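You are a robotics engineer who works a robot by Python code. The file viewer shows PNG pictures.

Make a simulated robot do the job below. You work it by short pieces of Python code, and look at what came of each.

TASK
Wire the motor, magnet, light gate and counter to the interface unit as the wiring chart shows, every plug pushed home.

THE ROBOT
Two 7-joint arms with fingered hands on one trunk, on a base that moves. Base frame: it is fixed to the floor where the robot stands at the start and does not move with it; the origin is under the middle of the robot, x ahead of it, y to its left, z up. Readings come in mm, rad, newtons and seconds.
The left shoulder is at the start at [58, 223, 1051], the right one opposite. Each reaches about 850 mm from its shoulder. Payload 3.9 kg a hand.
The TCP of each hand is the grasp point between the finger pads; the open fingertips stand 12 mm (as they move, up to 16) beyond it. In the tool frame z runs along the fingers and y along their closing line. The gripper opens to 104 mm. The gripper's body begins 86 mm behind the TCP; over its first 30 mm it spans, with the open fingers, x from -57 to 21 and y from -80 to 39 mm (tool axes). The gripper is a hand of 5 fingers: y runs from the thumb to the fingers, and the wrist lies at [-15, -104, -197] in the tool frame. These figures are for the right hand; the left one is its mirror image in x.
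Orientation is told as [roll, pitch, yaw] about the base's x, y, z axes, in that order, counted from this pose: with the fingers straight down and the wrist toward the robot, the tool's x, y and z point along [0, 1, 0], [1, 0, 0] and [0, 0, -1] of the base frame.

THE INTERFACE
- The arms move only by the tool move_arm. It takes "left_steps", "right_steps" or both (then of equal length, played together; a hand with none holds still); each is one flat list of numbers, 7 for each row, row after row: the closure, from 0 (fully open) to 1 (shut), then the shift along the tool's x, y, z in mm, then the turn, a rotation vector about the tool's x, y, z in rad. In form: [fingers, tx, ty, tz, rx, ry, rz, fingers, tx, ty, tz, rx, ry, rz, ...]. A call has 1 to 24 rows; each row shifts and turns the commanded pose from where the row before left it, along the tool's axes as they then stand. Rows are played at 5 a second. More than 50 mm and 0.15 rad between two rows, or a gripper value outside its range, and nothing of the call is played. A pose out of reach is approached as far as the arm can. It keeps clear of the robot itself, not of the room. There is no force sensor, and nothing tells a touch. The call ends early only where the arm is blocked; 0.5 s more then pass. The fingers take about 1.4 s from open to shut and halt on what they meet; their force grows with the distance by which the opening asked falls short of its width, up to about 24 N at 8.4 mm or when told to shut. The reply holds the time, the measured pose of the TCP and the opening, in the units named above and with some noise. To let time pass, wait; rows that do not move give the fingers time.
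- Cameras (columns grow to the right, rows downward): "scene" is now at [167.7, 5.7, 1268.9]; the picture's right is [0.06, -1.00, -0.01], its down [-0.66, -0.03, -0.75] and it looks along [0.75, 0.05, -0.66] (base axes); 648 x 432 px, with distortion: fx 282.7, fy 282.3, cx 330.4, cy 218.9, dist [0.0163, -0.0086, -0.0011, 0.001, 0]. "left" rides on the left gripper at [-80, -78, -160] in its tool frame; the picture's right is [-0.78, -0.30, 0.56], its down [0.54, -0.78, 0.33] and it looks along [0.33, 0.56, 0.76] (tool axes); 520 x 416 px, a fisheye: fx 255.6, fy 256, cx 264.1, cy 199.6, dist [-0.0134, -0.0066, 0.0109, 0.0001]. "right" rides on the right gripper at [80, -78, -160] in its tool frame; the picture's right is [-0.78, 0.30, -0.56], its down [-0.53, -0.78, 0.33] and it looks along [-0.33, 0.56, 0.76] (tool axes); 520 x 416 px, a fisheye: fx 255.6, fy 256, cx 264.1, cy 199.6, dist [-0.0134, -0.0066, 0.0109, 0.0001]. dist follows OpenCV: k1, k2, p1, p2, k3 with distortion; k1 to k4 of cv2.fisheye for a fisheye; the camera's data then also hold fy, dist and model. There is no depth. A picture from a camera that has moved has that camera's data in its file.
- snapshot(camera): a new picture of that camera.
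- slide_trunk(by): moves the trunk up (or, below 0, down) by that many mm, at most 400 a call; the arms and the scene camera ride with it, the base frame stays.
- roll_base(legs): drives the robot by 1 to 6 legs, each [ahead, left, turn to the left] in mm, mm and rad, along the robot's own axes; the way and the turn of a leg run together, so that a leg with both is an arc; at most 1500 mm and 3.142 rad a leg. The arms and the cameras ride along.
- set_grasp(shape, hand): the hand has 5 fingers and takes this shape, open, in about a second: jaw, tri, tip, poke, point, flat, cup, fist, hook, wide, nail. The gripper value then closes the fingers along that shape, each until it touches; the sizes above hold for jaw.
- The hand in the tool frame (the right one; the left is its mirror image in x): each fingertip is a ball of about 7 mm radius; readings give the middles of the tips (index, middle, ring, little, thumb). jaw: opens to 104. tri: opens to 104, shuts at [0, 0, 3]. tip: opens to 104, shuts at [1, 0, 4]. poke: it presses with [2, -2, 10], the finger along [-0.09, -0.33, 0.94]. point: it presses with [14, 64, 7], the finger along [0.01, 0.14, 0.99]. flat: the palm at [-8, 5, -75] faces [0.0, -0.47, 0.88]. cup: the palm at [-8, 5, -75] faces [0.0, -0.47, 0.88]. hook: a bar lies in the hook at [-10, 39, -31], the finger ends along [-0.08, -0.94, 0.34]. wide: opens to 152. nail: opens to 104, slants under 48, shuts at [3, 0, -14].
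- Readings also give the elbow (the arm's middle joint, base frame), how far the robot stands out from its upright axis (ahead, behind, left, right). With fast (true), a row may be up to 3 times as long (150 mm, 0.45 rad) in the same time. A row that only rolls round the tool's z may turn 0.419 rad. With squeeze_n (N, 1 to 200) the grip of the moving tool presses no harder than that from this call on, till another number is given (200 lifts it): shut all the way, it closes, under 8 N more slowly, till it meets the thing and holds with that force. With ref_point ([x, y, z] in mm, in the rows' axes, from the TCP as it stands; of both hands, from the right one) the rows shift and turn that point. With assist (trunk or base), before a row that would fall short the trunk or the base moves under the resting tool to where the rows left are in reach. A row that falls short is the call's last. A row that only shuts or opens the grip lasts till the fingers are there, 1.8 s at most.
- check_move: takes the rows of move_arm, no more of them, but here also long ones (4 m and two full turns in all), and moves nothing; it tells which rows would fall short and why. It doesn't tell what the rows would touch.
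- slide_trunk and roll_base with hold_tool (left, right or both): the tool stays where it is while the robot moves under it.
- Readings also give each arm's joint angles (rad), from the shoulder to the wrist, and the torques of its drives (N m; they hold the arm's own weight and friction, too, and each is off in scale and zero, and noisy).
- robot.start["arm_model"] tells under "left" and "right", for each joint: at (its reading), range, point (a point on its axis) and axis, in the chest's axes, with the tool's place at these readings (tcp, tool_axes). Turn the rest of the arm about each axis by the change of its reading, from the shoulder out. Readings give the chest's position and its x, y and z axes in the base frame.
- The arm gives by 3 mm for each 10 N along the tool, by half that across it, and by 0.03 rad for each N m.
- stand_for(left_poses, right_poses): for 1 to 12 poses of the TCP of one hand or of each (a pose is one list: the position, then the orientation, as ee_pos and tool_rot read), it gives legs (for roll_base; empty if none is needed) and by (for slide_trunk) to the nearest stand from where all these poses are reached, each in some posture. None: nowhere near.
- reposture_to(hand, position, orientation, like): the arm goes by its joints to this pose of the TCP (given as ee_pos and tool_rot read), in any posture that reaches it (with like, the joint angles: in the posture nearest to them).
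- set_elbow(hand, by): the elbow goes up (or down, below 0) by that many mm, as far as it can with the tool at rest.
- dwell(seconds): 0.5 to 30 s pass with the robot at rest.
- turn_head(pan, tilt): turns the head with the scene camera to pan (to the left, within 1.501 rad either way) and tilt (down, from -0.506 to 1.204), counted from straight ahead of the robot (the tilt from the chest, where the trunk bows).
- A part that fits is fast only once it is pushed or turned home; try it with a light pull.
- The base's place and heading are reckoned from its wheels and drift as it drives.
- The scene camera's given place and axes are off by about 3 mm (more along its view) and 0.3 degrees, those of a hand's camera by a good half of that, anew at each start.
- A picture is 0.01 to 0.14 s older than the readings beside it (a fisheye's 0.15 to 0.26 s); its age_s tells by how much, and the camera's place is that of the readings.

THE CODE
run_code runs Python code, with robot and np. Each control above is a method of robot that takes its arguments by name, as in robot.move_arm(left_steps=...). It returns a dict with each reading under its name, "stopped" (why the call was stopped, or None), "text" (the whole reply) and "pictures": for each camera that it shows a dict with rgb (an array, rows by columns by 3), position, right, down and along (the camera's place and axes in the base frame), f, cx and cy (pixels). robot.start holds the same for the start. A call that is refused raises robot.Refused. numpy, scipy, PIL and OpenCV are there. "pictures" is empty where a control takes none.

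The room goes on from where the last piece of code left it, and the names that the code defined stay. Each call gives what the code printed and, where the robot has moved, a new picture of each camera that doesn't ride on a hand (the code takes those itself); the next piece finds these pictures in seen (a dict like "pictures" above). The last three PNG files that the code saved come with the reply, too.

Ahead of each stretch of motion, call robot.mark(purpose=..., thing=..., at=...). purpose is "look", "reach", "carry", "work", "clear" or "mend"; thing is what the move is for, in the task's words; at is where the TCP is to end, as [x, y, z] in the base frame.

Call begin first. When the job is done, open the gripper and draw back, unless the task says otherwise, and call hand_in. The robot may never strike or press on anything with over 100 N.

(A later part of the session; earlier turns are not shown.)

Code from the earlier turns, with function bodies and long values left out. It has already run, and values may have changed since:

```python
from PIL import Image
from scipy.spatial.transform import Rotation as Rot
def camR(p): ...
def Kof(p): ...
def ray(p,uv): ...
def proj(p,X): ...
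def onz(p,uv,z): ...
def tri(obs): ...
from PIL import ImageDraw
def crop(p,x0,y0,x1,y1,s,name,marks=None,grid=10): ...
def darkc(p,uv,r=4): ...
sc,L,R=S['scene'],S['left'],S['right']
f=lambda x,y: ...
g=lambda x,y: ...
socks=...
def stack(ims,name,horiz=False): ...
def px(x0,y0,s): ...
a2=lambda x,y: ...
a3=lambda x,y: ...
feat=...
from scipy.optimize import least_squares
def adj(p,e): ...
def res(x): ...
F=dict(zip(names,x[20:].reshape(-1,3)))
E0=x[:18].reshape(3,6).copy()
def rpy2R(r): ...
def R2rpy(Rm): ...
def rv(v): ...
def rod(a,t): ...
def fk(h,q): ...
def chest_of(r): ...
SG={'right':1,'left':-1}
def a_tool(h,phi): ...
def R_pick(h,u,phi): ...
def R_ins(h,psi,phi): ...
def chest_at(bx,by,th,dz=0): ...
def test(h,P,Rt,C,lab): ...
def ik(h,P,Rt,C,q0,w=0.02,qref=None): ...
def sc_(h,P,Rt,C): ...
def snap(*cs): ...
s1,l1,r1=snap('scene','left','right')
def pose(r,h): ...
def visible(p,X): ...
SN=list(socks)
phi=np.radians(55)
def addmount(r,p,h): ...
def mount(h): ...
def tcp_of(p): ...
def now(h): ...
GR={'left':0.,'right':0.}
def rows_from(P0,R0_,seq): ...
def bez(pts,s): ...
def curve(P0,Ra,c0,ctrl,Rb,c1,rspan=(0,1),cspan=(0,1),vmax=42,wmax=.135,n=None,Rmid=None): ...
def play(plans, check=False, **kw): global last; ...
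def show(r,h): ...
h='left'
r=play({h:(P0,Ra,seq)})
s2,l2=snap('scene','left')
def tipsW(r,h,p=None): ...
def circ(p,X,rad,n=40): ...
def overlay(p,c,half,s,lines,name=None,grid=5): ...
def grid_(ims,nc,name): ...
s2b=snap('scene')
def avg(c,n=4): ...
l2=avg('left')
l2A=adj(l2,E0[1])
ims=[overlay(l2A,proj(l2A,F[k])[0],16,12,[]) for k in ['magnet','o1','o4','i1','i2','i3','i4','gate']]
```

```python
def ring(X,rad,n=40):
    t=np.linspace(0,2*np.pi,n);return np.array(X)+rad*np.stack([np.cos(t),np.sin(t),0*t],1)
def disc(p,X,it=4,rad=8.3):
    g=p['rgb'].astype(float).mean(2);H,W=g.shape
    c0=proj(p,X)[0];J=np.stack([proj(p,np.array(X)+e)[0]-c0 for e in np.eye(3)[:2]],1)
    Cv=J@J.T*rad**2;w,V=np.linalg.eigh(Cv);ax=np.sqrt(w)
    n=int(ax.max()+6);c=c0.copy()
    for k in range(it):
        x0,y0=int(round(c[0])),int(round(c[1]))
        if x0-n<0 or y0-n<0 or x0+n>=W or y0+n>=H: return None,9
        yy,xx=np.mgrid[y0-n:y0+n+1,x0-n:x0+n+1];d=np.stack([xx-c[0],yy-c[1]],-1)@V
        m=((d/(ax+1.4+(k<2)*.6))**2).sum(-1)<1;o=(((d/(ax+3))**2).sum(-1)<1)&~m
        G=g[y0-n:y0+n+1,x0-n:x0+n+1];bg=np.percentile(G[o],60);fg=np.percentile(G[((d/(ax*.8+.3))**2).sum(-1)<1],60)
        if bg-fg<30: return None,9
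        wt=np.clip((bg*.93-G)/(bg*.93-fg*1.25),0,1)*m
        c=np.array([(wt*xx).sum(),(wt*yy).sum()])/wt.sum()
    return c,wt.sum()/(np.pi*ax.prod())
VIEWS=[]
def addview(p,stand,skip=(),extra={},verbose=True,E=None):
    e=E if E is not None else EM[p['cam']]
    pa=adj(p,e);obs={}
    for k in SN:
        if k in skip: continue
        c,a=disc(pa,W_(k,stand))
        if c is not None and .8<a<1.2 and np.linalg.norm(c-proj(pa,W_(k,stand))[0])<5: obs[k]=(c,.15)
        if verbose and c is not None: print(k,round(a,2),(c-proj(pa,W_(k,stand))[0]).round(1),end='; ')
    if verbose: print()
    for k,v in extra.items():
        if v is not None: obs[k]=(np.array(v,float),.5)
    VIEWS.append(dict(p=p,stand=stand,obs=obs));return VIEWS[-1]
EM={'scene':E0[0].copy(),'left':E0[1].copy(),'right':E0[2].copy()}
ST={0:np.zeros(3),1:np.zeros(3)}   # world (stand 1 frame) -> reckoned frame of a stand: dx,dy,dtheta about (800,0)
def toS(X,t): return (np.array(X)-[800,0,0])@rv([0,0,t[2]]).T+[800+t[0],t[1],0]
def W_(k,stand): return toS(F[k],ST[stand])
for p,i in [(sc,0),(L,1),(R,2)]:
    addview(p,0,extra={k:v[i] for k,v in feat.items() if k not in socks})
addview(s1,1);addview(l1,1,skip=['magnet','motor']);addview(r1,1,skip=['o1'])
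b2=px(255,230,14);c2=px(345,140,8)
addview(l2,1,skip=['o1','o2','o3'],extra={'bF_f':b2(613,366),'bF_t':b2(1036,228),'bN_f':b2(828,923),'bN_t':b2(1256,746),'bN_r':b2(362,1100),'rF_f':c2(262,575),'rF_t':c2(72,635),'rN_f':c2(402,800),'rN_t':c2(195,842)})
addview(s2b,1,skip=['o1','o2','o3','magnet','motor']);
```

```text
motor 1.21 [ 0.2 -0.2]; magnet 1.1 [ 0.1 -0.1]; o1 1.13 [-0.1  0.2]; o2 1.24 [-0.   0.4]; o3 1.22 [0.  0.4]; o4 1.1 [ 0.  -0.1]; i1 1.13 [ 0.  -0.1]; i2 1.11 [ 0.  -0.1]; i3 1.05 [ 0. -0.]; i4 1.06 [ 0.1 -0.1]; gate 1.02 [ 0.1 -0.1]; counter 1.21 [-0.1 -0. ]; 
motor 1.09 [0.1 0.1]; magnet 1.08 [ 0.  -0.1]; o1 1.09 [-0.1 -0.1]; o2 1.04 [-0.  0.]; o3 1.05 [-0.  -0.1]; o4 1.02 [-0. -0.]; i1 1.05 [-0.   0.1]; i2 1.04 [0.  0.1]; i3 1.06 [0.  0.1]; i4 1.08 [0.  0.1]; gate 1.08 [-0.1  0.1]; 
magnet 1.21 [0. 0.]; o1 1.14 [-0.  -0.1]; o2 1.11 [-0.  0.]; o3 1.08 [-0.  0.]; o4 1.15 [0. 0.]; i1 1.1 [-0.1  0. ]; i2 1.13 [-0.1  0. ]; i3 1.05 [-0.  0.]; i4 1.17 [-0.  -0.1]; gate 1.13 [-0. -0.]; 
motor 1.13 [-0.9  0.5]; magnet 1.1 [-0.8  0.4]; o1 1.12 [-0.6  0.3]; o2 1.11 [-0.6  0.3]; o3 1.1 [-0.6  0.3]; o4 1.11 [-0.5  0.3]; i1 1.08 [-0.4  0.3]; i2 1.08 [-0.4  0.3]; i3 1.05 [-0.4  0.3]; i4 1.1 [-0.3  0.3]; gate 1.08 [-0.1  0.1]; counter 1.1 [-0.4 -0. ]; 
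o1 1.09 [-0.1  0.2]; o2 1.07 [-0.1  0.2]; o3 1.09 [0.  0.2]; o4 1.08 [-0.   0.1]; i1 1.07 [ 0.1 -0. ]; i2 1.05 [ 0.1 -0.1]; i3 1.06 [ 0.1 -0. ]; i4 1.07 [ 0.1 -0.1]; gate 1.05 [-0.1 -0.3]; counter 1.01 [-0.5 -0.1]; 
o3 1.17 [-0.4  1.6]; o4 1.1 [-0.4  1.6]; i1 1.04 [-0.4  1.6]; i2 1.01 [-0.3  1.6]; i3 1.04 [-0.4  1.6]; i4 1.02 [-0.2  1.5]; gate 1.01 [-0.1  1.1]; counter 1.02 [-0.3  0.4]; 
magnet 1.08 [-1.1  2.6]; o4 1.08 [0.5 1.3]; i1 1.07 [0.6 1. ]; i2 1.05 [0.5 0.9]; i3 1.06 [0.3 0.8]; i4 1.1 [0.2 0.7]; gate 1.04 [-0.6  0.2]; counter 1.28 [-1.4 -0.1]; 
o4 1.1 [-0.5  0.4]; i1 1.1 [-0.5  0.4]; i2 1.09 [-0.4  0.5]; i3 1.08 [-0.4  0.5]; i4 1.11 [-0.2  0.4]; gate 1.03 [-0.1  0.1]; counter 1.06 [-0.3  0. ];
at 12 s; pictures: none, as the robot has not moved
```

```python
def bundle(verbose=True,fixed=1):
    global ZS,ZP
    nm=sorted({k for v in VIEWS for k in v['obs']});ix={k:i for i,k in enumerate(nm)};cams=['scene','left','right'];sts=[s for s in ST if s!=fixed]
    nv=len(VIEWS);o1=18;o2=o1+3*len(sts);o3=o2+6*nv;o4=o3+2
    x0=np.r_[np.concatenate([EM[c] for c in cams]),np.concatenate([ST[s] for s in sts]),np.zeros(6*nv),ZS,ZP,np.concatenate([F[k] for k in nm])]
    def un(x):
        return {c:x[6*i:6*i+6] for i,c in enumerate(cams)},{fixed:np.zeros(3),**{s:x[o1+3*i:o1+3*i+3] for i,s in enumerate(sts)}},x[o2:o3].reshape(-1,6),x[o4:].reshape(-1,3)
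    def rs(x,det=False):
        E,T,D,X=un(x);r=[];dd=[]
        r+=list(E['scene']/[2,2,5,.004,.004,.004])
        for c in cams[1:]: r+=list(E[c]/[1.3,1.3,2.5,.0025,.0025,.0025])
        for s in sts: r+=list(T[s]/[8,8,.01])
        for v,d in zip(VIEWS,D):
            r+=list(d/[.4,.4,.4,.001,.001,.001])
            pa=adj(v['p'],E[v['p']['cam']]+d);ks=list(v['obs'])
            if not ks: continue
            e=proj(pa,toS(X[[ix[k] for k in ks]],T[v['stand']]))-np.array([v['obs'][k][0] for k in ks])
            dd.append((v['p']['cam'],np.sqrt((e**2).mean()).round(2),d*[1,1,1,1e3,1e3,1e3]))
            r+=list((e/np.array([v['obs'][k][1] for k in ks])[:,None]).ravel())
        for k in nm:
            if k in socks: r.append((X[ix[k],2]-x[o3])/.15)
            elif k[0] in 'brgy' and '_' in k: r.append((X[ix[k],2]-x[o3+1])/.5)
        return dd if det else np.array(r)
    so=least_squares(rs,x0,loss='soft_l1',x_scale='jac',max_nfev=25)
    E,T,D,X=un(so.x);EM.update({k:v.copy() for k,v in E.items()});ST.update(T);ZS,ZP=so.x[o3:o4]
    for k in nm: F[k]=X[ix[k]].copy()
    for v,d in zip(VIEWS,D): v['d']=d.copy()
    if verbose:
        print('cost',so.cost,'ZS',ZS,'ZP',ZP);print({c:E[c]*[1,1,1,57.3,57.3,57.3] for c in cams});print({s:T[s]*[1,1,1000] for s in T})
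        for d in rs(so.x,True): print(d)
ZS,ZP=848.5,807.8
bundle()
for k in F: print(k,F[k])
```

```text
cost 31.40673331336473 ZS 847.4982271927014 ZP 806.8315460718477
{'scene': array([ 1.46, -0.06, 10.22, -0.08, -0.31,  0.17]), 'left': array([-0.62,  0.17,  1.83, -0.14,  0.11, -0.1 ]), 'right': array([ 1.01,  1.  , -1.12, -0.13, -0.07,  0.06])}
{1: array([0., 0., 0.]), 0: array([ 0.87,  0.29, -2.42])}
('scene', np.float64(0.2), array([-0.06,  0.04, -0.02, -0.26, -0.28,  0.19]))
('left', np.float64(0.24), array([-0.12, -0.08,  0.03,  0.41, -0.52, -0.34]))
('right', np.float64(0.21), array([-0.09,  0.24,  0.26, -1.68,  0.01, -0.7 ]))
('scene', np.float64(0.02), array([ 0.09,  0.02, -0.05, -0.07,  0.01, -0.39]))
('left', np.float64(0.03), array([ 0.11,  0.1 ,  0.15, -0.91,  0.01, -0.59]))
('right', np.float64(0.03), array([ 0.18, -0.14, -0.3 ,  0.73, -0.2 ,  1.09]))
('left', np.float64(0.12), array([-0.04, -0.  , -0.14,  0.01,  0.96,  0.75]))
('scene', np.float64(0.04), array([ 0.01, -0.06,  0.1 ,  0.24,  0.06,  0.35]))
bF_f [703.84  12.39 806.94]
bF_r [703.21  42.47 806.79]
bF_t [704.04 -17.39 806.96]
bN_f [665.1   12.37 806.89]
bN_r [663.71  42.36 806.86]
bN_t [666.26 -16.93 806.8 ]
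rF_f [722.17 -84.13 806.8 ]
rF_r [ 720.58 -114.78  806.95]
rF_t [722.67 -54.8  806.6 ]
rN_f [686.67 -86.03 806.74]
rN_r [ 681.89 -116.33  806.96]
rN_t [691.62 -56.49 806.62]
gF_c [700.54 340.33 806.82]
gN_c [661.26 344.08 806.9 ]
yF_c [ 753.28 -371.52  806.84]
yN_c [ 720.88 -376.49  806.8 ]
scr1 [809.25 232.64 804.48]
scr2 [ 830.55 -211.21  804.2 ]
ic1 [761.06 174.82 848.02]
ic2 [ 778.14 -160.94  846.7 ]
ic3 [862.8  181.45 849.17]
ic4 [ 881.99 -157.46  846.79]
chart1 [868.86 242.79 988.08]
chart2 [ 884.68 -217.05  990.75]
motor [783.02 448.93 847.5 ]
magnet [790.61 293.78 847.52]
o1 [797.17 153.9  847.48]
o2 [799.11 114.92 847.49]
o3 [800.96  75.83 847.49]
o4 [802.85  36.82 847.51]
i1 [805.62 -19.11 847.52]
i2 [807.43 -58.03 847.5 ]
i3 [809.41 -96.92 847.49]
i4 [ 811.29 -135.88  847.49]
gate [ 818.16 -275.67  847.48]
counter [ 825.85 -430.28  847.52]
at 12 s; pictures: none, as the robot has not moved
```

```python
def cal(p):
    for v in VIEWS:
        if v['p'] is p and 'd' in v: return adj(p,EM[p['cam']]+v['d'])
    return adj(p,EM[p['cam']])
Pn,Rn=tcp_of(l2)
for n,a,b in [('idx',(236.4,237.0),(262.2,222.8)),('thumb',(230,252),(278,269))]:
    X,e=tri([(cal(s2b),a),(cal(l2),b)]);print(n,X,(X-Pn)@Rn,e)
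print(tipsW(r,h,l2))
ims=[]
for X in tipsW(r,h,l2):
    for p,hf,s in [(cal(s2b),14,14),(cal(l2),22,9)]: ims.append(overlay(p,proj(p,X)[0],hf,s,[circ(p,X,7)]))
grid_(ims,4,'a.png')
# barrel diameter
pa=cal(l2)
for a,b in [(b2(778,826),b2(866,1020)),(b2(332,1002),b2(410,1197))]:
    ra,rb=ray(pa,a),ray(pa,b);print(np.arccos(ra@rb)*np.linalg.norm((onz(pa,a,ZP)+onz(pa,b,ZP))/2-pa['position']))
```

```text
idx [727.82  37.74 841.77] [-1.27 22.4   0.58] [array([-0.4,  0.6]), array([ 0.3, -1.8])]
thumb [687.03  37.75 841.03] [ -0.49 -18.38   0.93] [array([-0.4,  0.4]), array([ 0.5, -1.4])]
[[725.42  37.57 838.45]
 [683.81  37.83 838.93]]
13.153993527570423
12.646142793118589
at 12 s; pictures: a.png
```

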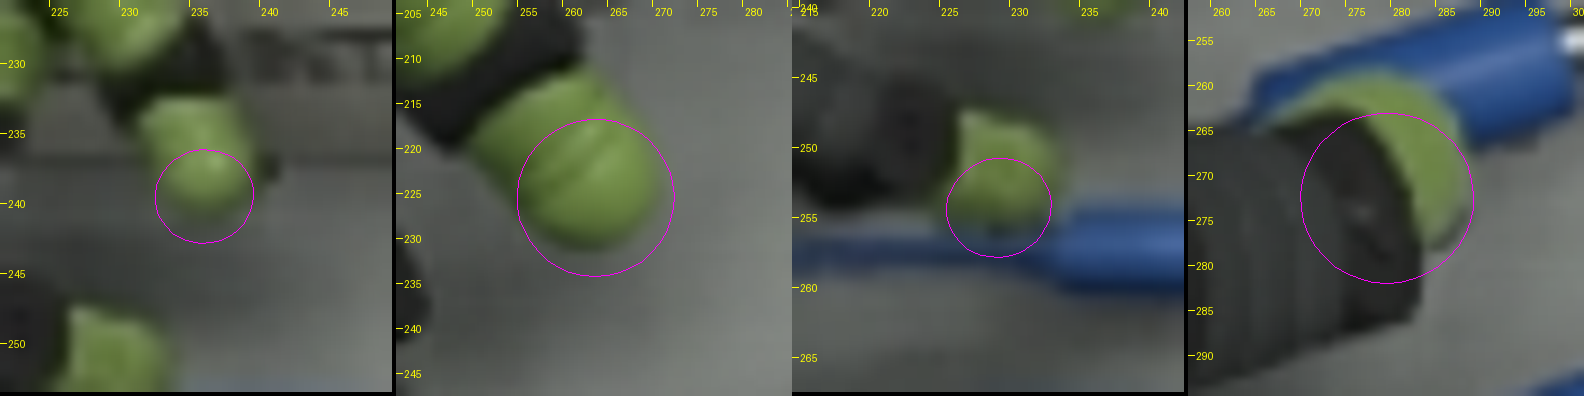

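```python
P0,Ra=now(h)
u=F['bF_t']-F['bF_r'];u[2]=0;u/=np.linalg.norm(u)
Rp=R_pick(h,u,phi);G=F['bF_f']-19*u;G[2]=806.0
PAD={'left':np.array([0.3,0.5,3.0])}
Pp=G-Rp@PAD[h]
seq=curve(P0,Ra,.75,[Pp+[0,0,14],Pp],Rp,.80,cspan=(0,.3),vmax=14,n=4)
r=play({h:(P0,Ra,seq)});show(r,h)
l3=snap('left');Pn,Rn=tcp_of(l3);print(Pn-Pp,Rot.from_matrix(Rp.T@Rn).as_rotvec()*1000)
s3=snap('scene')
stack([crop(l3,225,200,325,300,8,None),crop(s3,205,225,275,295,11,None)],'a.png',True)
```

```text
t 13.3 left pos [701.5, 33.1, 811.4] rot [-0.615, 0.0, 0.01] w 20.5 tips [-0.4, 17.4, 3.8] [-1.4, -17.2, 3.3] 
 q [1.1, 1.134, -1.028, 1.813, 1.358, -0.721, 0.803] tau [9.25, 5.7, 3.42, 0.88, -0.11, 0.28, -0.31] el [334.3, 312.3, 968.3] chest [168.4, -201.6, 1056.1]
[-1.48 -1.76  2.61] [ 3.   -4.46  3.56]
at 13 s; pictures: scene, a.png
```

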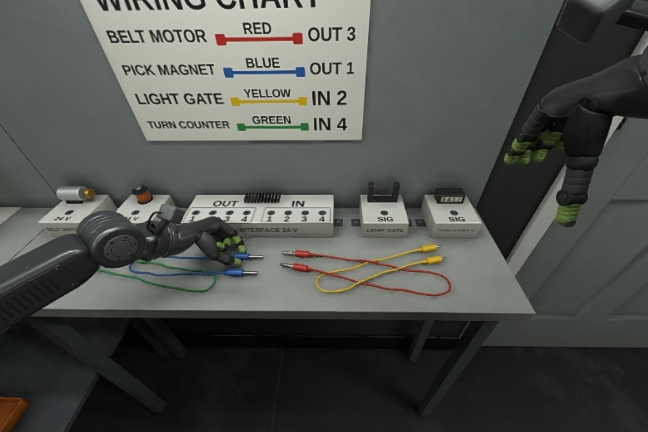

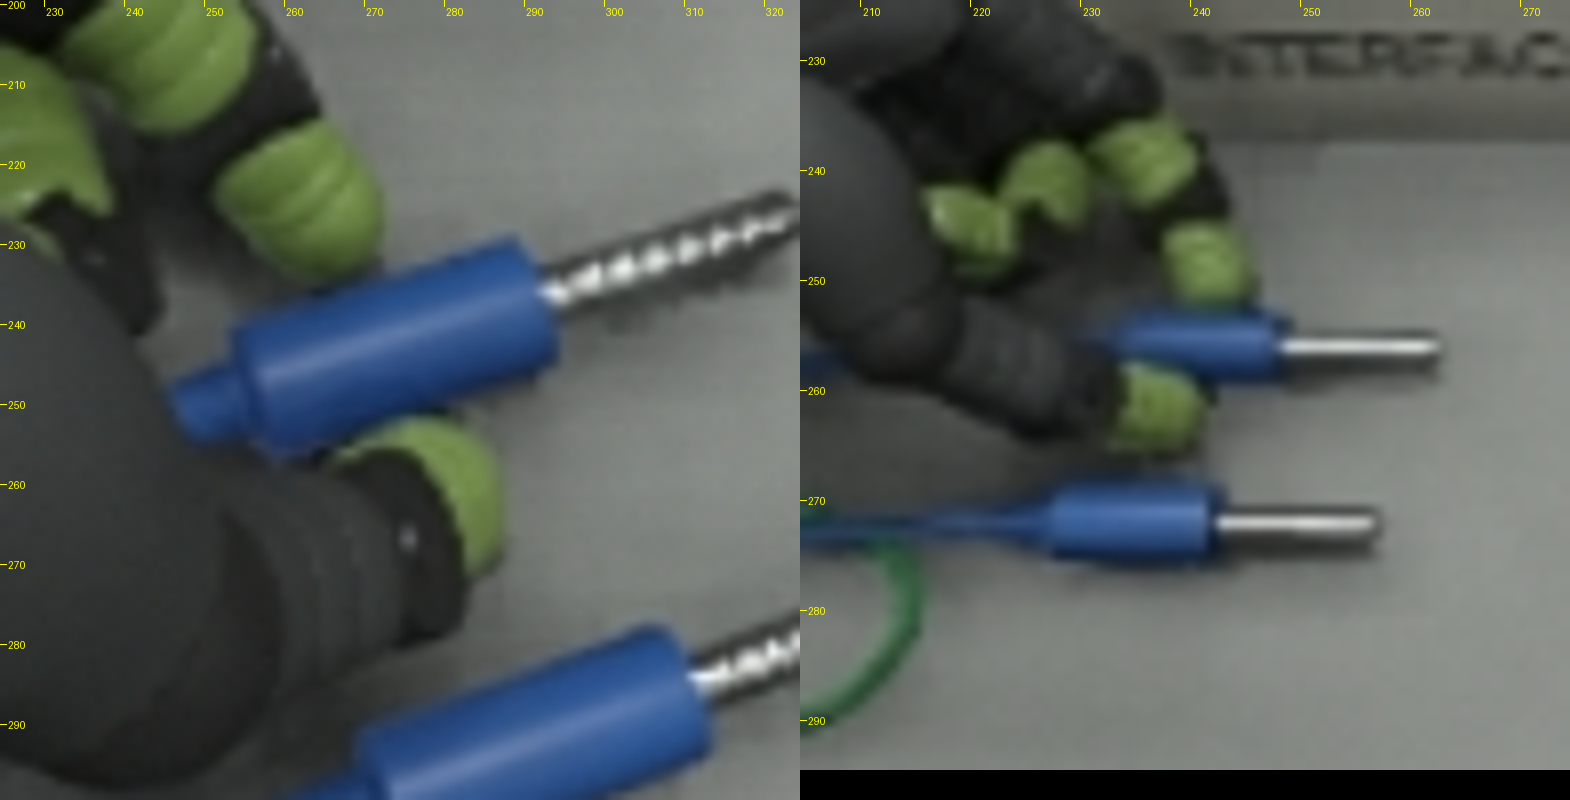

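```python
pa=cal(l3)
print(proj(pa,[F[k] for k in ['bF_f','bF_r','bF_t','bN_f','bN_r']]))
r=robot.move_arm(left_steps=[1,0,0,0,0,0,0]);last=r;GR[h]=1;show(r,h)
l4,s4=snap('left','scene');Pn,Rn=tcp_of(l4);print(Pn-Pp,Rot.from_matrix(Rp.T@Rn).as_rotvec()*1000)
mk=[F[k] for k in ['bF_f','bF_r','bF_t','bN_f','bN_r']]
stack([crop(l4,235,200,335,300,8,None,proj(cal(l4),mk)),crop(s4,205,225,275,295,11,None,proj(cal(s4),mk))],'a.png',True)
```

```text
[[291.53 239.43]
 [254.79 250.46]
 [325.53 229.12]
 [309.03 284.36]
 [270.18 298.45]]
t 14.2 left pos [701.4, 33.1, 811.8] rot [-0.615, 0.0, 0.01] w 8.1 tips [-0.6, 10.5, 5.6] [-0.5, -15.2, 3.1] 
 q [1.1, 1.134, -1.028, 1.813, 1.358, -0.723, 0.803] tau [9.02, 6.28, 3.31, 0.79, -0.06, 0.28, -0.39] el [334.7, 309.7, 966.7] chest [168.2, -201.6, 1056.0]
[-2.1  -1.32  3.8 ] [ 1.34 -5.56  2.57]
at 14 s; pictures: scene, a.png
```

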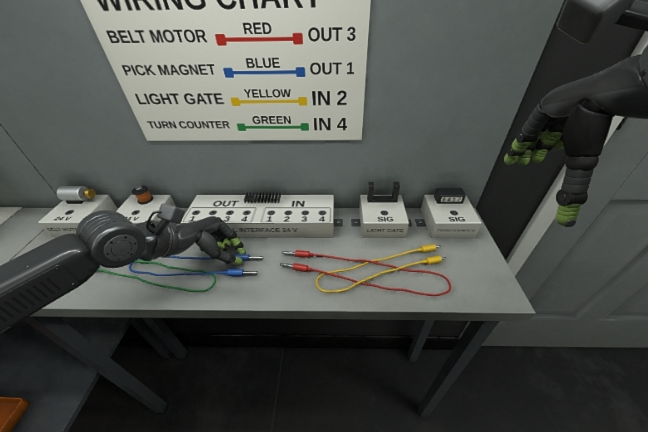

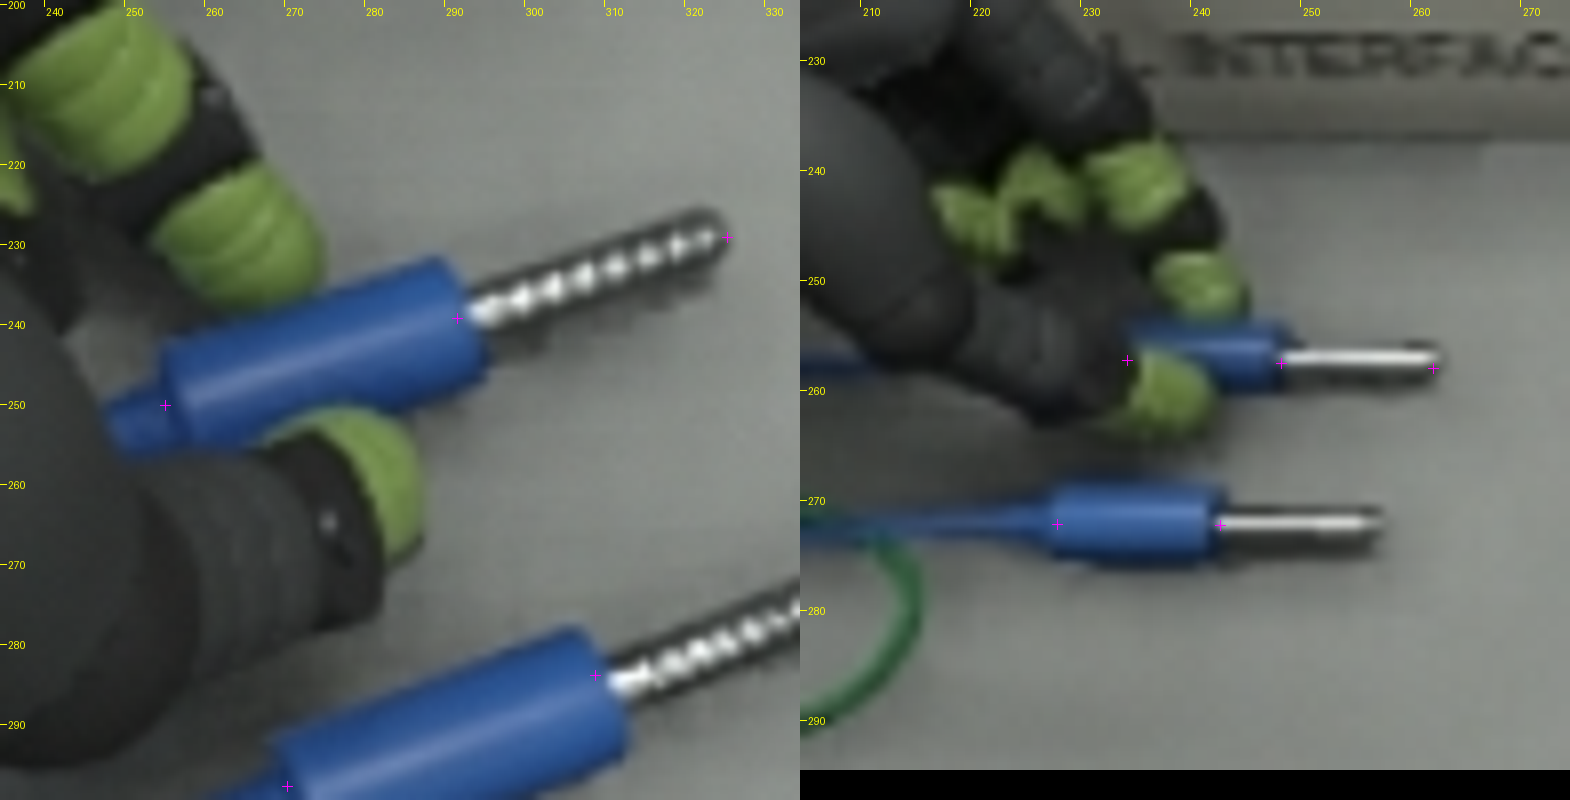

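```python
ROW=np.array([F['motor'][0]-F['counter'][0],F['motor'][1]-F['counter'][1],0]);ROW/=np.linalg.norm(ROW);NRM=np.array([ROW[1],-ROW[0],0])
def hand_pts(h,plug=None):
    s=SG[h]
    pts=[('cam',[80*s,-82,-172],36),('wrist',[-15*s,-104,-197],50),('palm',[-15*s,-45,-110],45),('mcpI',[8*s,25,-72],16),('mcpL',[-44*s,15,-80],15),('pipI',[3*s,40,-30],10),('tipI',[0,14,4],7),('tipT',[0,-16,3],7),('ipT',[0,-32,-18],10),('mcpT',[0,-50,-50],15),('dipM',[-11*s,7,-31],9),('dipR',[-27*s,5,-37],9),('dipL',[-42*s,0,-45],9),('pipM',[-11*s,38,-30],9),('pipR',[-28*s,34,-36],9),('pipL',[-45*s,28,-45],9)]
    if plug is not None: pts.append(('pin',plug,2))
    return pts
def boxd(q,lo,hi):
    d=np.maximum(np.array(lo)-q,q-np.array(hi));return np.linalg.norm(np.maximum(d,0))+min(d.max(),0)
EXTRA=[]
def clear(X,stand=1):
    t=ST[stand];X=(X-[800+t[0],t[1],0])@rv([0,0,t[2]])+[800,0,0]
    O=F['o4'];q=np.array([(X-O)@NRM,(X-O)@ROW,X[2]]);ds={}
    ds['table']=boxd(q,[-222,-565,770],[75,1500,801]);ds['wall']=72-q[0]
    ds['ltable']=boxd(q,[-900,460,770],[75,1500,801]);ds['lbox']=boxd(X,[380,490,800],[560,680,880]);ds['board']=boxd(X,[640,650,800],[860,1000,1150])
    ds['iface']=boxd(q,[-36,-198,800],[72,142,847.5]);ds['fins']=boxd(q,[30,-70,800],[70,14,875])
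    for k in ['motor','magnet','gate','counter']:
        c=(F[k]-O)@ROW;ds[k]=boxd(q,[-36,c-48,800],[72,c+48,847.5]);ds[k+'top']=boxd(q,[24,c-42,800],[72,c+42,897])
    for k in EXTRA:
        c=(F[k]-O)@ROW;ds['plug'+k]=boxd(q,[-7,c-7,800],[7,c+7,895])
    k=min(ds,key=ds.get);return ds[k],k
def clearance(h,seq,plug=None,stand=1):
    for i,(P,Rt,c) in enumerate(seq):
        v=sorted([(round(clear(P+Rt@np.array(x,float),stand)[0]-rad,1),n,clear(P+Rt@np.array(x,float),stand)[1]) for n,x,rad in hand_pts(h,plug)])
        print(i,P.round(0),[(float(a),b,c_) for a,b,c_ in v[:3]])
P0,Ra=now(h)
pa=cal(l4)
fr=onz(pa,(291.8,238.9),807.2);tp=onz(pa,(325.5,227.8),807.2)
frT=(fr-P0)@Ra;tpT=(tp-P0)@Ra;print(frT,tpT,(tpT-frT)/np.linalg.norm(tpT-frT),a_tool(h,phi))
Ri=R_ins(h,np.radians(-10),phi);Ph=F['magnet']+[0,0,16]-Ri@tpT
seq=curve(P0,Ra,1,[P0+[-5,5,120],Ph+[-90,-30,35],Ph],Ri,1,rspan=(.1,.92))
print(len(seq));clearance(h,seq,tpT);print(play({h:(P0,Ra,seq)},check=True))
```

```text
[-12.77   2.89  15.45] [-37.32   3.6   32.85] [-0.82  0.02  0.58] [-0.82  0.    0.57]
20
0 [700.  34. 830.] [(17.6, 'pipI', 'iface'), (18.7, 'pipM', 'iface'), (19.1, 'tipI', 'table')]
1 [699.  44. 854.] [(28.8, 'pipR', 'iface'), (30.0, 'pipM', 'iface'), (31.2, 'pipL', 'iface')]
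2 [699.  53. 867.] [(41.1, 'pipR', 'iface'), (41.8, 'pipL', 'iface'), (43.6, 'pipM', 'iface')]
3 [699.  65. 878.] [(53.4, 'tipI', 'iface'), (55.1, 'pipR', 'iface'), (55.6, 'pipL', 'iface')]
4 [700.  78. 889.] [(59.1, 'tipI', 'iface'), (68.3, 'pin', 'table'), (68.9, 'pipR', 'iface')]
5 [700.  93. 898.] [(64.8, 'tipI', 'iface'), (73.7, 'pin', 'table'), (80.9, 'tipT', 'iface')]
6 [702. 109. 905.] [(70.0, 'tipI', 'iface'), (77.9, 'pin', 'table'), (81.9, 'tipT', 'iface')]
7 [703. 126. 912.] [(74.4, 'tipI', 'iface'), (78.9, 'pin', 'iface'), (82.5, 'tipT', 'iface')]
8 [706. 143. 918.] [(77.5, 'pin', 'iface'), (77.9, 'tipI', 'iface'), (82.5, 'tipT', 'iface')]
9 [709. 161. 922.] [(74.8, 'pin', 'iface'), (80.3, 'tipI', 'iface'), (81.9, 'tipT', 'iface')]
10 [712. 179. 925.] [(70.7, 'pin', 'iface'), (81.7, 'tipI', 'iface'), (82.2, 'tipT', 'iface')]
11 [717. 197. 928.] [(65.3, 'pin', 'iface'), (82.4, 'tipI', 'iface'), (84.5, 'tipT', 'magnet')]
12 [722. 214. 929.] [(60.9, 'pin', 'iface'), (77.6, 'tipT', 'magnet'), (84.8, 'tipI', 'iface')]
13 [728. 231. 929.] [(59.1, 'pin', 'magnet'), (73.9, 'tipT', 'magnet'), (82.9, 'tipI', 'magnet')]
14 [735. 246. 929.] [(43.9, 'pin', 'magnet'), (71.2, 'tipT', 'magnet'), (77.2, 'tipI', 'magnet')]
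15 [743. 261. 927.] [(33.7, 'pin', 'magnet'), (68.3, 'tipT', 'magnettop'), (69.8, 'tipI', 'magnettop')]
16 [752. 273. 925.] [(26.7, 'pin', 'magnet'), (57.6, 'tipT', 'magnettop'), (60.8, 'tipI', 'magnettop')]
17 [762. 284. 922.] [(22.9, 'pin', 'magnet'), (45.9, 'tipT', 'magnettop'), (50.5, 'tipI', 'magnettop')]
18 [775. 294. 917.] [(18.0, 'pin', 'magnet'), (30.7, 'tipT', 'magnettop'), (35.7, 'tipI', 'magnettop')]
19 [786. 298. 913.] [(14.0, 'pin', 'magnet'), (19.5, 'tipT', 'magnettop'), (24.3, 'tipI', 'magnettop')]
every row is in reach
left fingertips at the last pose, as now bent (base frame): [[787.0, 287.0, 907.0], [752.0, 309.0, 946.0], [756.0, 311.0, 963.0], [757.0, 313.0, 976.0], [790.0, 312.0, 908.0]]
at 14 s; pictures: scene
```

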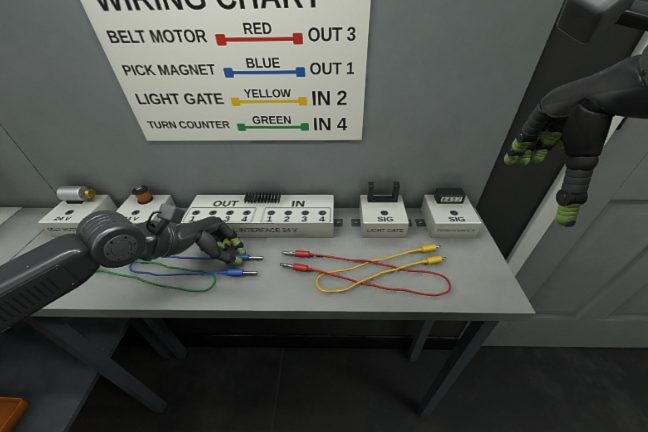

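```python
robot.mark(purpose="carry",thing="blue plug to the magnet's socket",at=(Ph-[0,0,46]).round().tolist())
r=play({h:(Pp,Rp,seq)});show(r,h)
l5=avg('left',3);s5=avg('scene',4);addmount(r,l5,h)
Pn,Rn=tcp_of(l5);print(Pn-Ph,Rot.from_matrix(Ri.T@Rn).as_rotvec()*1000)
mk=[Pn+Rn@frT,Pn+Rn@tpT,F['magnet']]
Image.fromarray(l5['rgb']).resize((1040,832),Image.BICUBIC).save('a.png')
stack([crop(l5,245,180,375,290,8,None,proj(cal(l5),mk)),crop(s5,95,165,165,235,12,None,proj(cal(s5),mk))],'b.png',True)
```

```text
t 18.9 left pos [786.1, 297.8, 912.3] rot [0.96, -0.008, -1.745] w 6.7 tips [-0.9, 8.7, 3.7] [-1.5, -11.8, 2.5] 
 q [1.33, 0.993, -0.651, 0.74, 2.053, -1.457, -2.456] tau [11.92, 6.72, 2.64, 2.49, 1.0, 0.4, -0.1] el [381.8, 290.8, 992.5] chest [168.0, -199.7, 1057.6]
[-1.35 -0.72  0.03] [-2.7   0.24 -8.41]
at 19 s; pictures: scene, a.png, b.png
```

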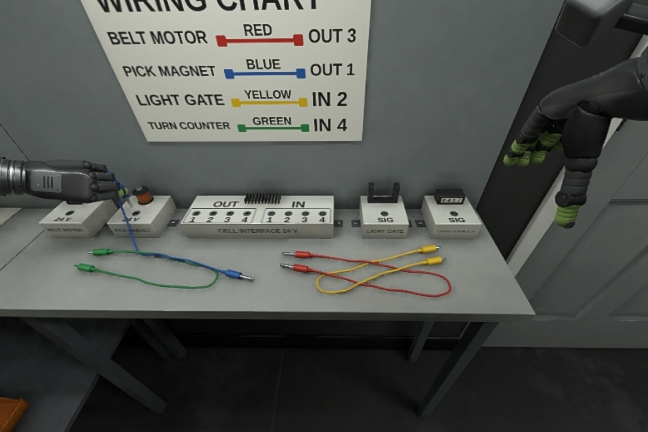

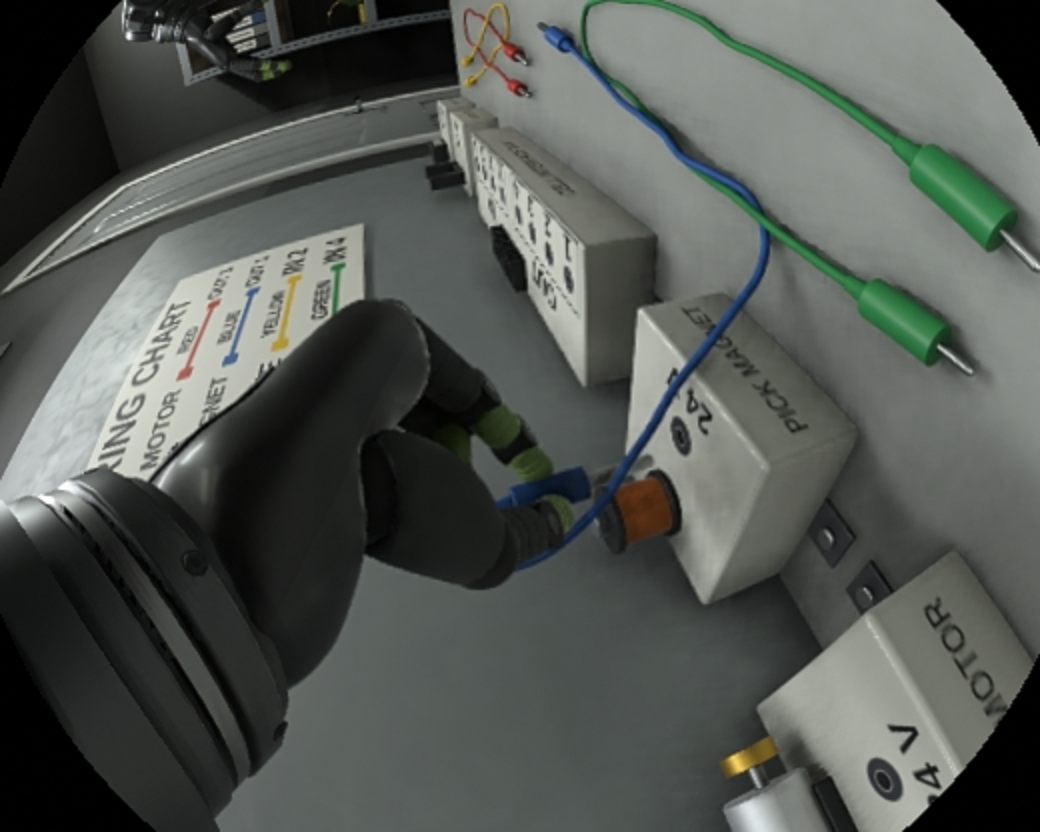

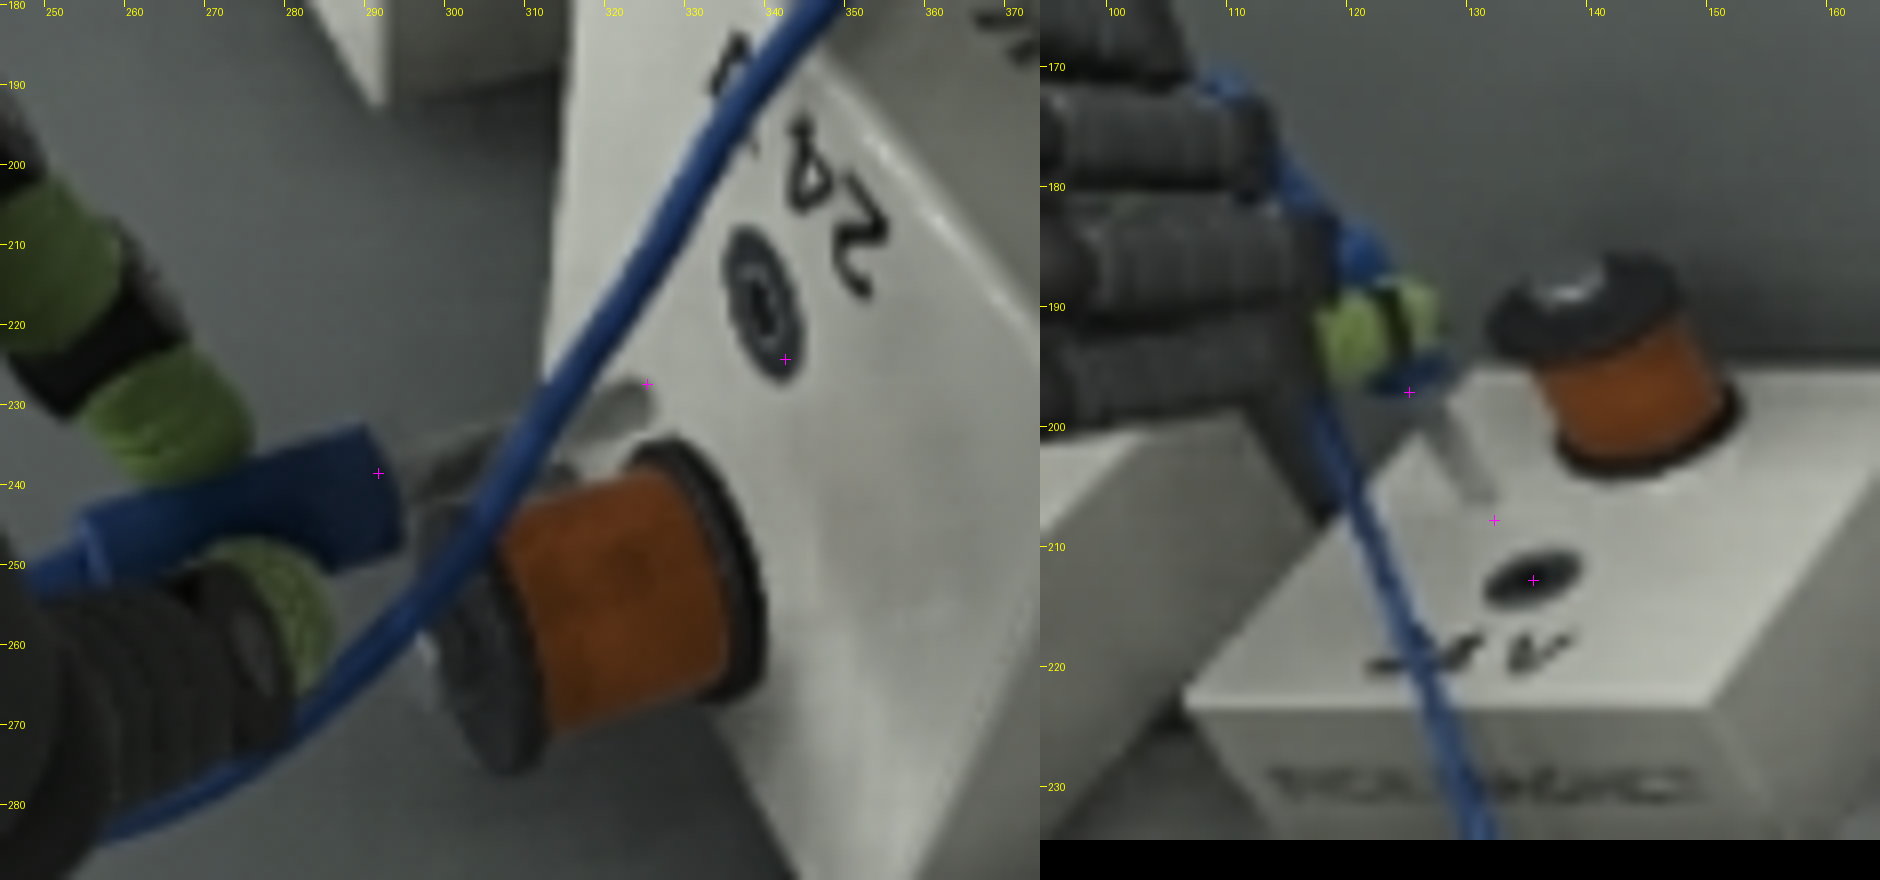

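```python
def pnp(p,pairs,stand=1,sig=(2.5,.008),e0=None):
    e0=EM[p['cam']] if e0 is None else e0
    X=np.array([W_(k,stand) if isinstance(k,str) else k for k,_,_ in pairs]);uv=np.array([b for _,b,_ in pairs],float);sg=np.array([c for _,_,c in pairs])[:,None]
    fr_=lambda d:np.r_[((proj(adj(p,e0+d),X)-uv)/sg).ravel(),d[:3]/sig[0],d[3:]/sig[1]]
    so=least_squares(fr_,np.zeros(6),x_scale=[1,1,1,.003,.003,.003],loss='soft_l1')
    return so.x,(proj(adj(p,e0+so.x),X)-uv)
d,e=pnp(l5,[('magnet',(339.8,217.4),.3),('motor',g(884,778),1),('o1',g(568,278),1),('o2',g(548,244),1.5)]);print(d*[1,1,1,1e3,1e3,1e3],e)
pa=adj(l5,EM['left']+d)
ims=[overlay(pa,proj(pa,F[k])[0],16,12,[ring(F[k],8)]) for k in ['motor','magnet','o1','o2','o3','o4']]
grid_(ims,3,'a.png')
for k in ['motor','magnet','o1','o2']: print(k,disc(pa,F[k]),proj(pa,F[k]),proj(cal(l5),F[k]))
def enh(p,x0,y0,x1,y1,lo=None,hi=None,gam=1):
    q=dict(p);a=p['rgb'].astype(float);w=a[y0:y1,x0:x1];lo=w.min() if lo is None else lo;hi=w.max() if hi is None else hi
    q['rgb']=(np.clip((a-lo)/(hi-lo),0,1)**gam*255).astype(np.uint8);return q
stack([crop(enh(l5,250,205,350,265,gam=.7),250,205,350,265,12,None,grid=5),crop(enh(s5,115,180,145,220),110,180,150,220,18,None,grid=5)],'b.png',True)
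```

```text
[ 1.78  4.19  0.94 -7.95  5.09  2.4 ] [[ 0.05 -0.01]
 [-0.28 -0.  ]
 [-0.04 -0.17]
 [ 0.    3.85]]
motor (array([441.98, 389.31]), np.float64(1.0816047688420523)) [[441.22 388.5 ]] [[441.64 393.98]]
magnet (array([340.03, 217.75]), np.float64(1.0889879657139565)) [[339.85 217.39]] [[342.66 224.4 ]]
o1 (array([283.86, 139.38]), np.float64(1.1415350704214682)) [[283.46 138.33]] [[286.27 143.89]]
o2 (array([274.08, 126.61]), np.float64(1.0530268944100591)) [[273.5  125.35]] [[276.23 130.54]]
at 19 s; pictures: a.png, b.png
```

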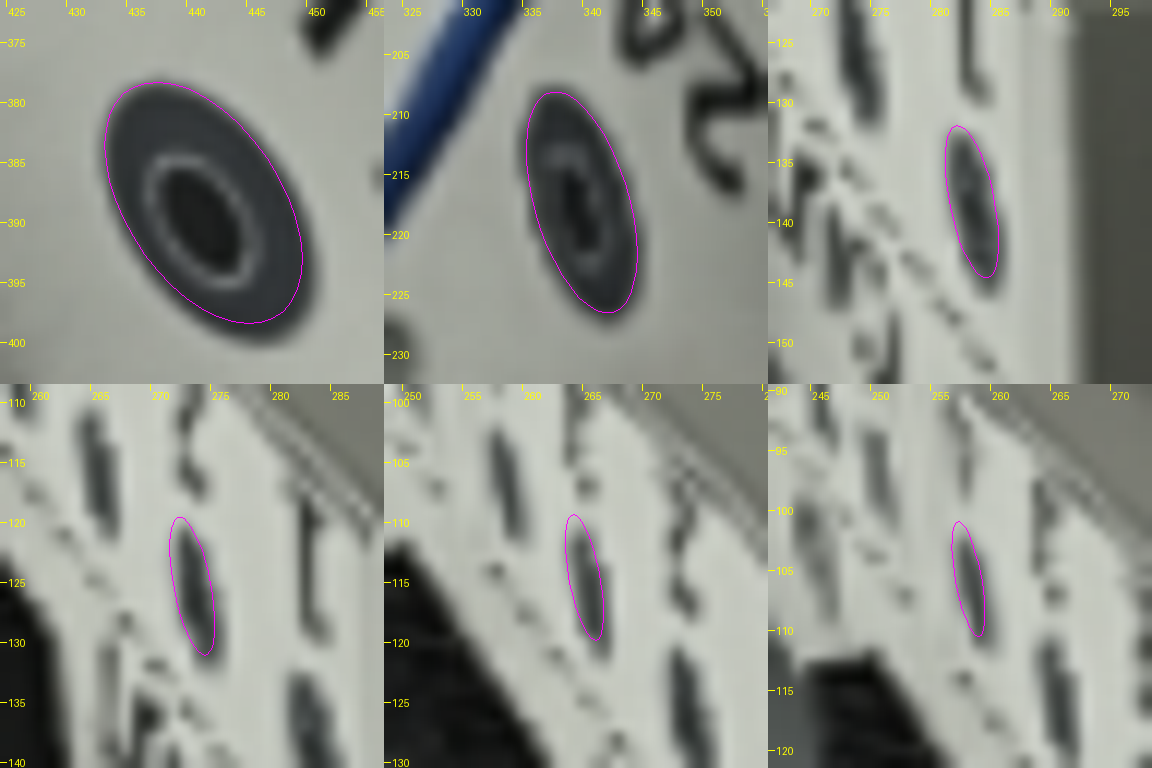

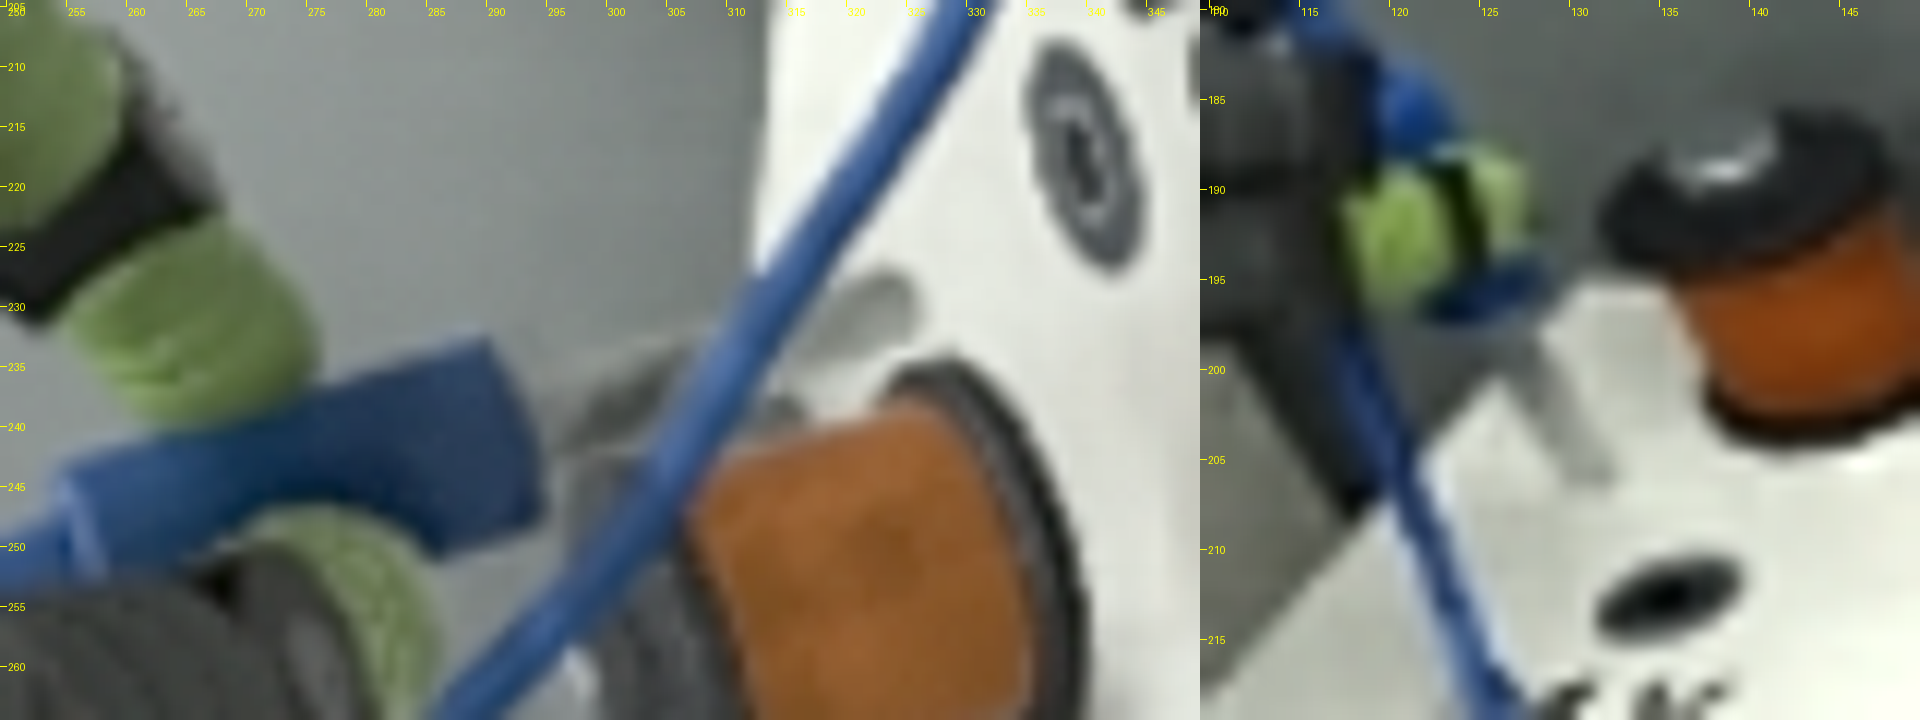

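```python
def locate(p,keys,stand=1,init=None,sig=(3,.008),extra=(),verbose=True):
    d=np.zeros(6)
    if init: d,_=pnp(p,init,stand,sig)
    for it in range(2):
        pa=adj(p,EM[p['cam']]+d);pairs=list(extra)
        for k in keys:
            c,a=disc(pa,W_(k,stand))
            if c is not None and .85<a<1.25: pairs.append((k,c,.15))
        d,e=pnp(p,pairs,stand,sig)
    if verbose: print(p['cam'],'d',d*[1,1,1,1e3,1e3,1e3],{(k if isinstance(k,str) else 'pt'):x.round(1).tolist() for (k,_,_),x in zip(pairs,e)})
    return adj(p,EM[p['cam']]+d),pairs
l5A,pr5=locate(l5,['motor','magnet','o1','o2','o3','o4'],init=[('magnet',(340,217.7),.3),('motor',(442,389.3),.3),('o1',(283.9,139.4),.3)])
s5A,prs5=locate(s5,SN[1:],sig=(.7,.0015))
def axis2(pa,ua,pb,ub):
    n1=np.cross(ray(pa,ua[0]),ray(pa,ua[1]));n2=np.cross(ray(pb,ub[0]),ray(pb,ub[1]))
    out=[]
    for uv in ua:
        d=ray(pa,uv);t=n2@(pb['position']-pa['position'])/(n2@d);out.append(pa['position']+t*d)
    return out
tp,fr=axis2(l5A,[(325.7,229.2),(292.2,240.0)],s5A,[(131.1,205.3),(127.6,199.3)])
print(tp,fr,np.linalg.norm(tp-fr),(tp-fr)/np.linalg.norm(tp-fr),tp-F['magnet'])
def intool(pa,p,X):
    # point as the hand's own camera holds it
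    pe=adj(p,EM[p['cam']]);Pn,Rn=tcp_of(p);return (pe['position']+camR(pe)@camR(pa).T@(np.array(X)-pa['position'])-Pn)@Rn
print(intool(l5A,l5,tp),intool(l5A,l5,fr),tpT,frT)
def plug_lines(pa,fr,a,Lp=30,rp=3.1,rb=6.5):
    a=a/np.linalg.norm(a);d=fr-pa['position'];n=np.cross(a,d);n/=np.linalg.norm(n);m=np.cross(a,n)
    t=np.linspace(0,2*np.pi,30);cc=np.outer(np.cos(t),n)+np.outer(np.sin(t),m)
    return [fr+rb*cc,fr-30*a+rb*cc,np.array([fr+rb*n,fr-30*a+rb*n]),np.array([fr-rb*n,fr-30*a-rb*n]),np.array([fr+rp*n,fr+(Lp-rp*.6)*a+rp*n,fr+Lp*a+rp*.4*n,fr+Lp*a-rp*.4*n,fr+(Lp-rp*.6)*a-rp*n,fr-rp*n])]
def showplug(cams,fr,a,sock=None,Lp=30,rp=3.1,name='a.png',gam=.7,half=None):
    ims=[]
    for pa in cams:
        c=proj(pa,fr+a*(Lp-22)/2)[0];sc_=np.linalg.norm(proj(pa,fr+camR(pa)[:,0])[0]-proj(pa,fr)[0]);hf=half or int(sc_*(Lp+60)/2)+2
        q=enh(pa,max(0,int(c[0])-hf),max(0,int(c[1])-hf),int(c[0])+hf,int(c[1])+hf,gam=gam)
        ln=plug_lines(pa,fr,a,Lp,rp)
        if sock is not None: ln+=[(ring(sock,8.2),(0,255,0)),(np.array([sock,sock+[0,0,25]]),(0,255,0))]
        ims.append(overlay(q,c,hf,max(1,int(900/(2*hf))),ln))
    stack(ims,name,True)
showplug([l5A,s5A],fr,(tp-fr)/np.linalg.norm(tp-fr),F['magnet'])
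```

```text
left d [2.7  5.89 0.84 1.37 0.41 1.14] {'motor': [0.0, -0.0], 'magnet': [-0.0, 0.0], 'o1': [0.1, 0.0], 'o2': [-0.0, -0.1]}
scene d [-0.05 -0.05  0.03  0.15  0.09 -0.21] {'magnet': [0.1, 0.1], 'o1': [-0.1, 0.1], 'o2': [-0.1, 0.1], 'o3': [0.0, -0.1], 'o4': [-0.0, -0.0], 'i1': [0.0, -0.0], 'i2': [0.0, -0.2], 'i3': [0.1, -0.3], 'i4': [-0.0, -0.1], 'gate': [-0.0, 0.1], 'counter': [0.0, 0.1]}
[794.66 297.73 862.39] [795.59 297.79 891.93] 29.553726934891284 [-0.03 -0.   -1.  ] [ 4.05  3.95 14.87]
[-36.85   2.4   33.12] [-12.14   2.4   16.92] [-37.32   3.6   32.85] [-12.77   2.89  15.45]
at 19 s; pictures: a.png
```

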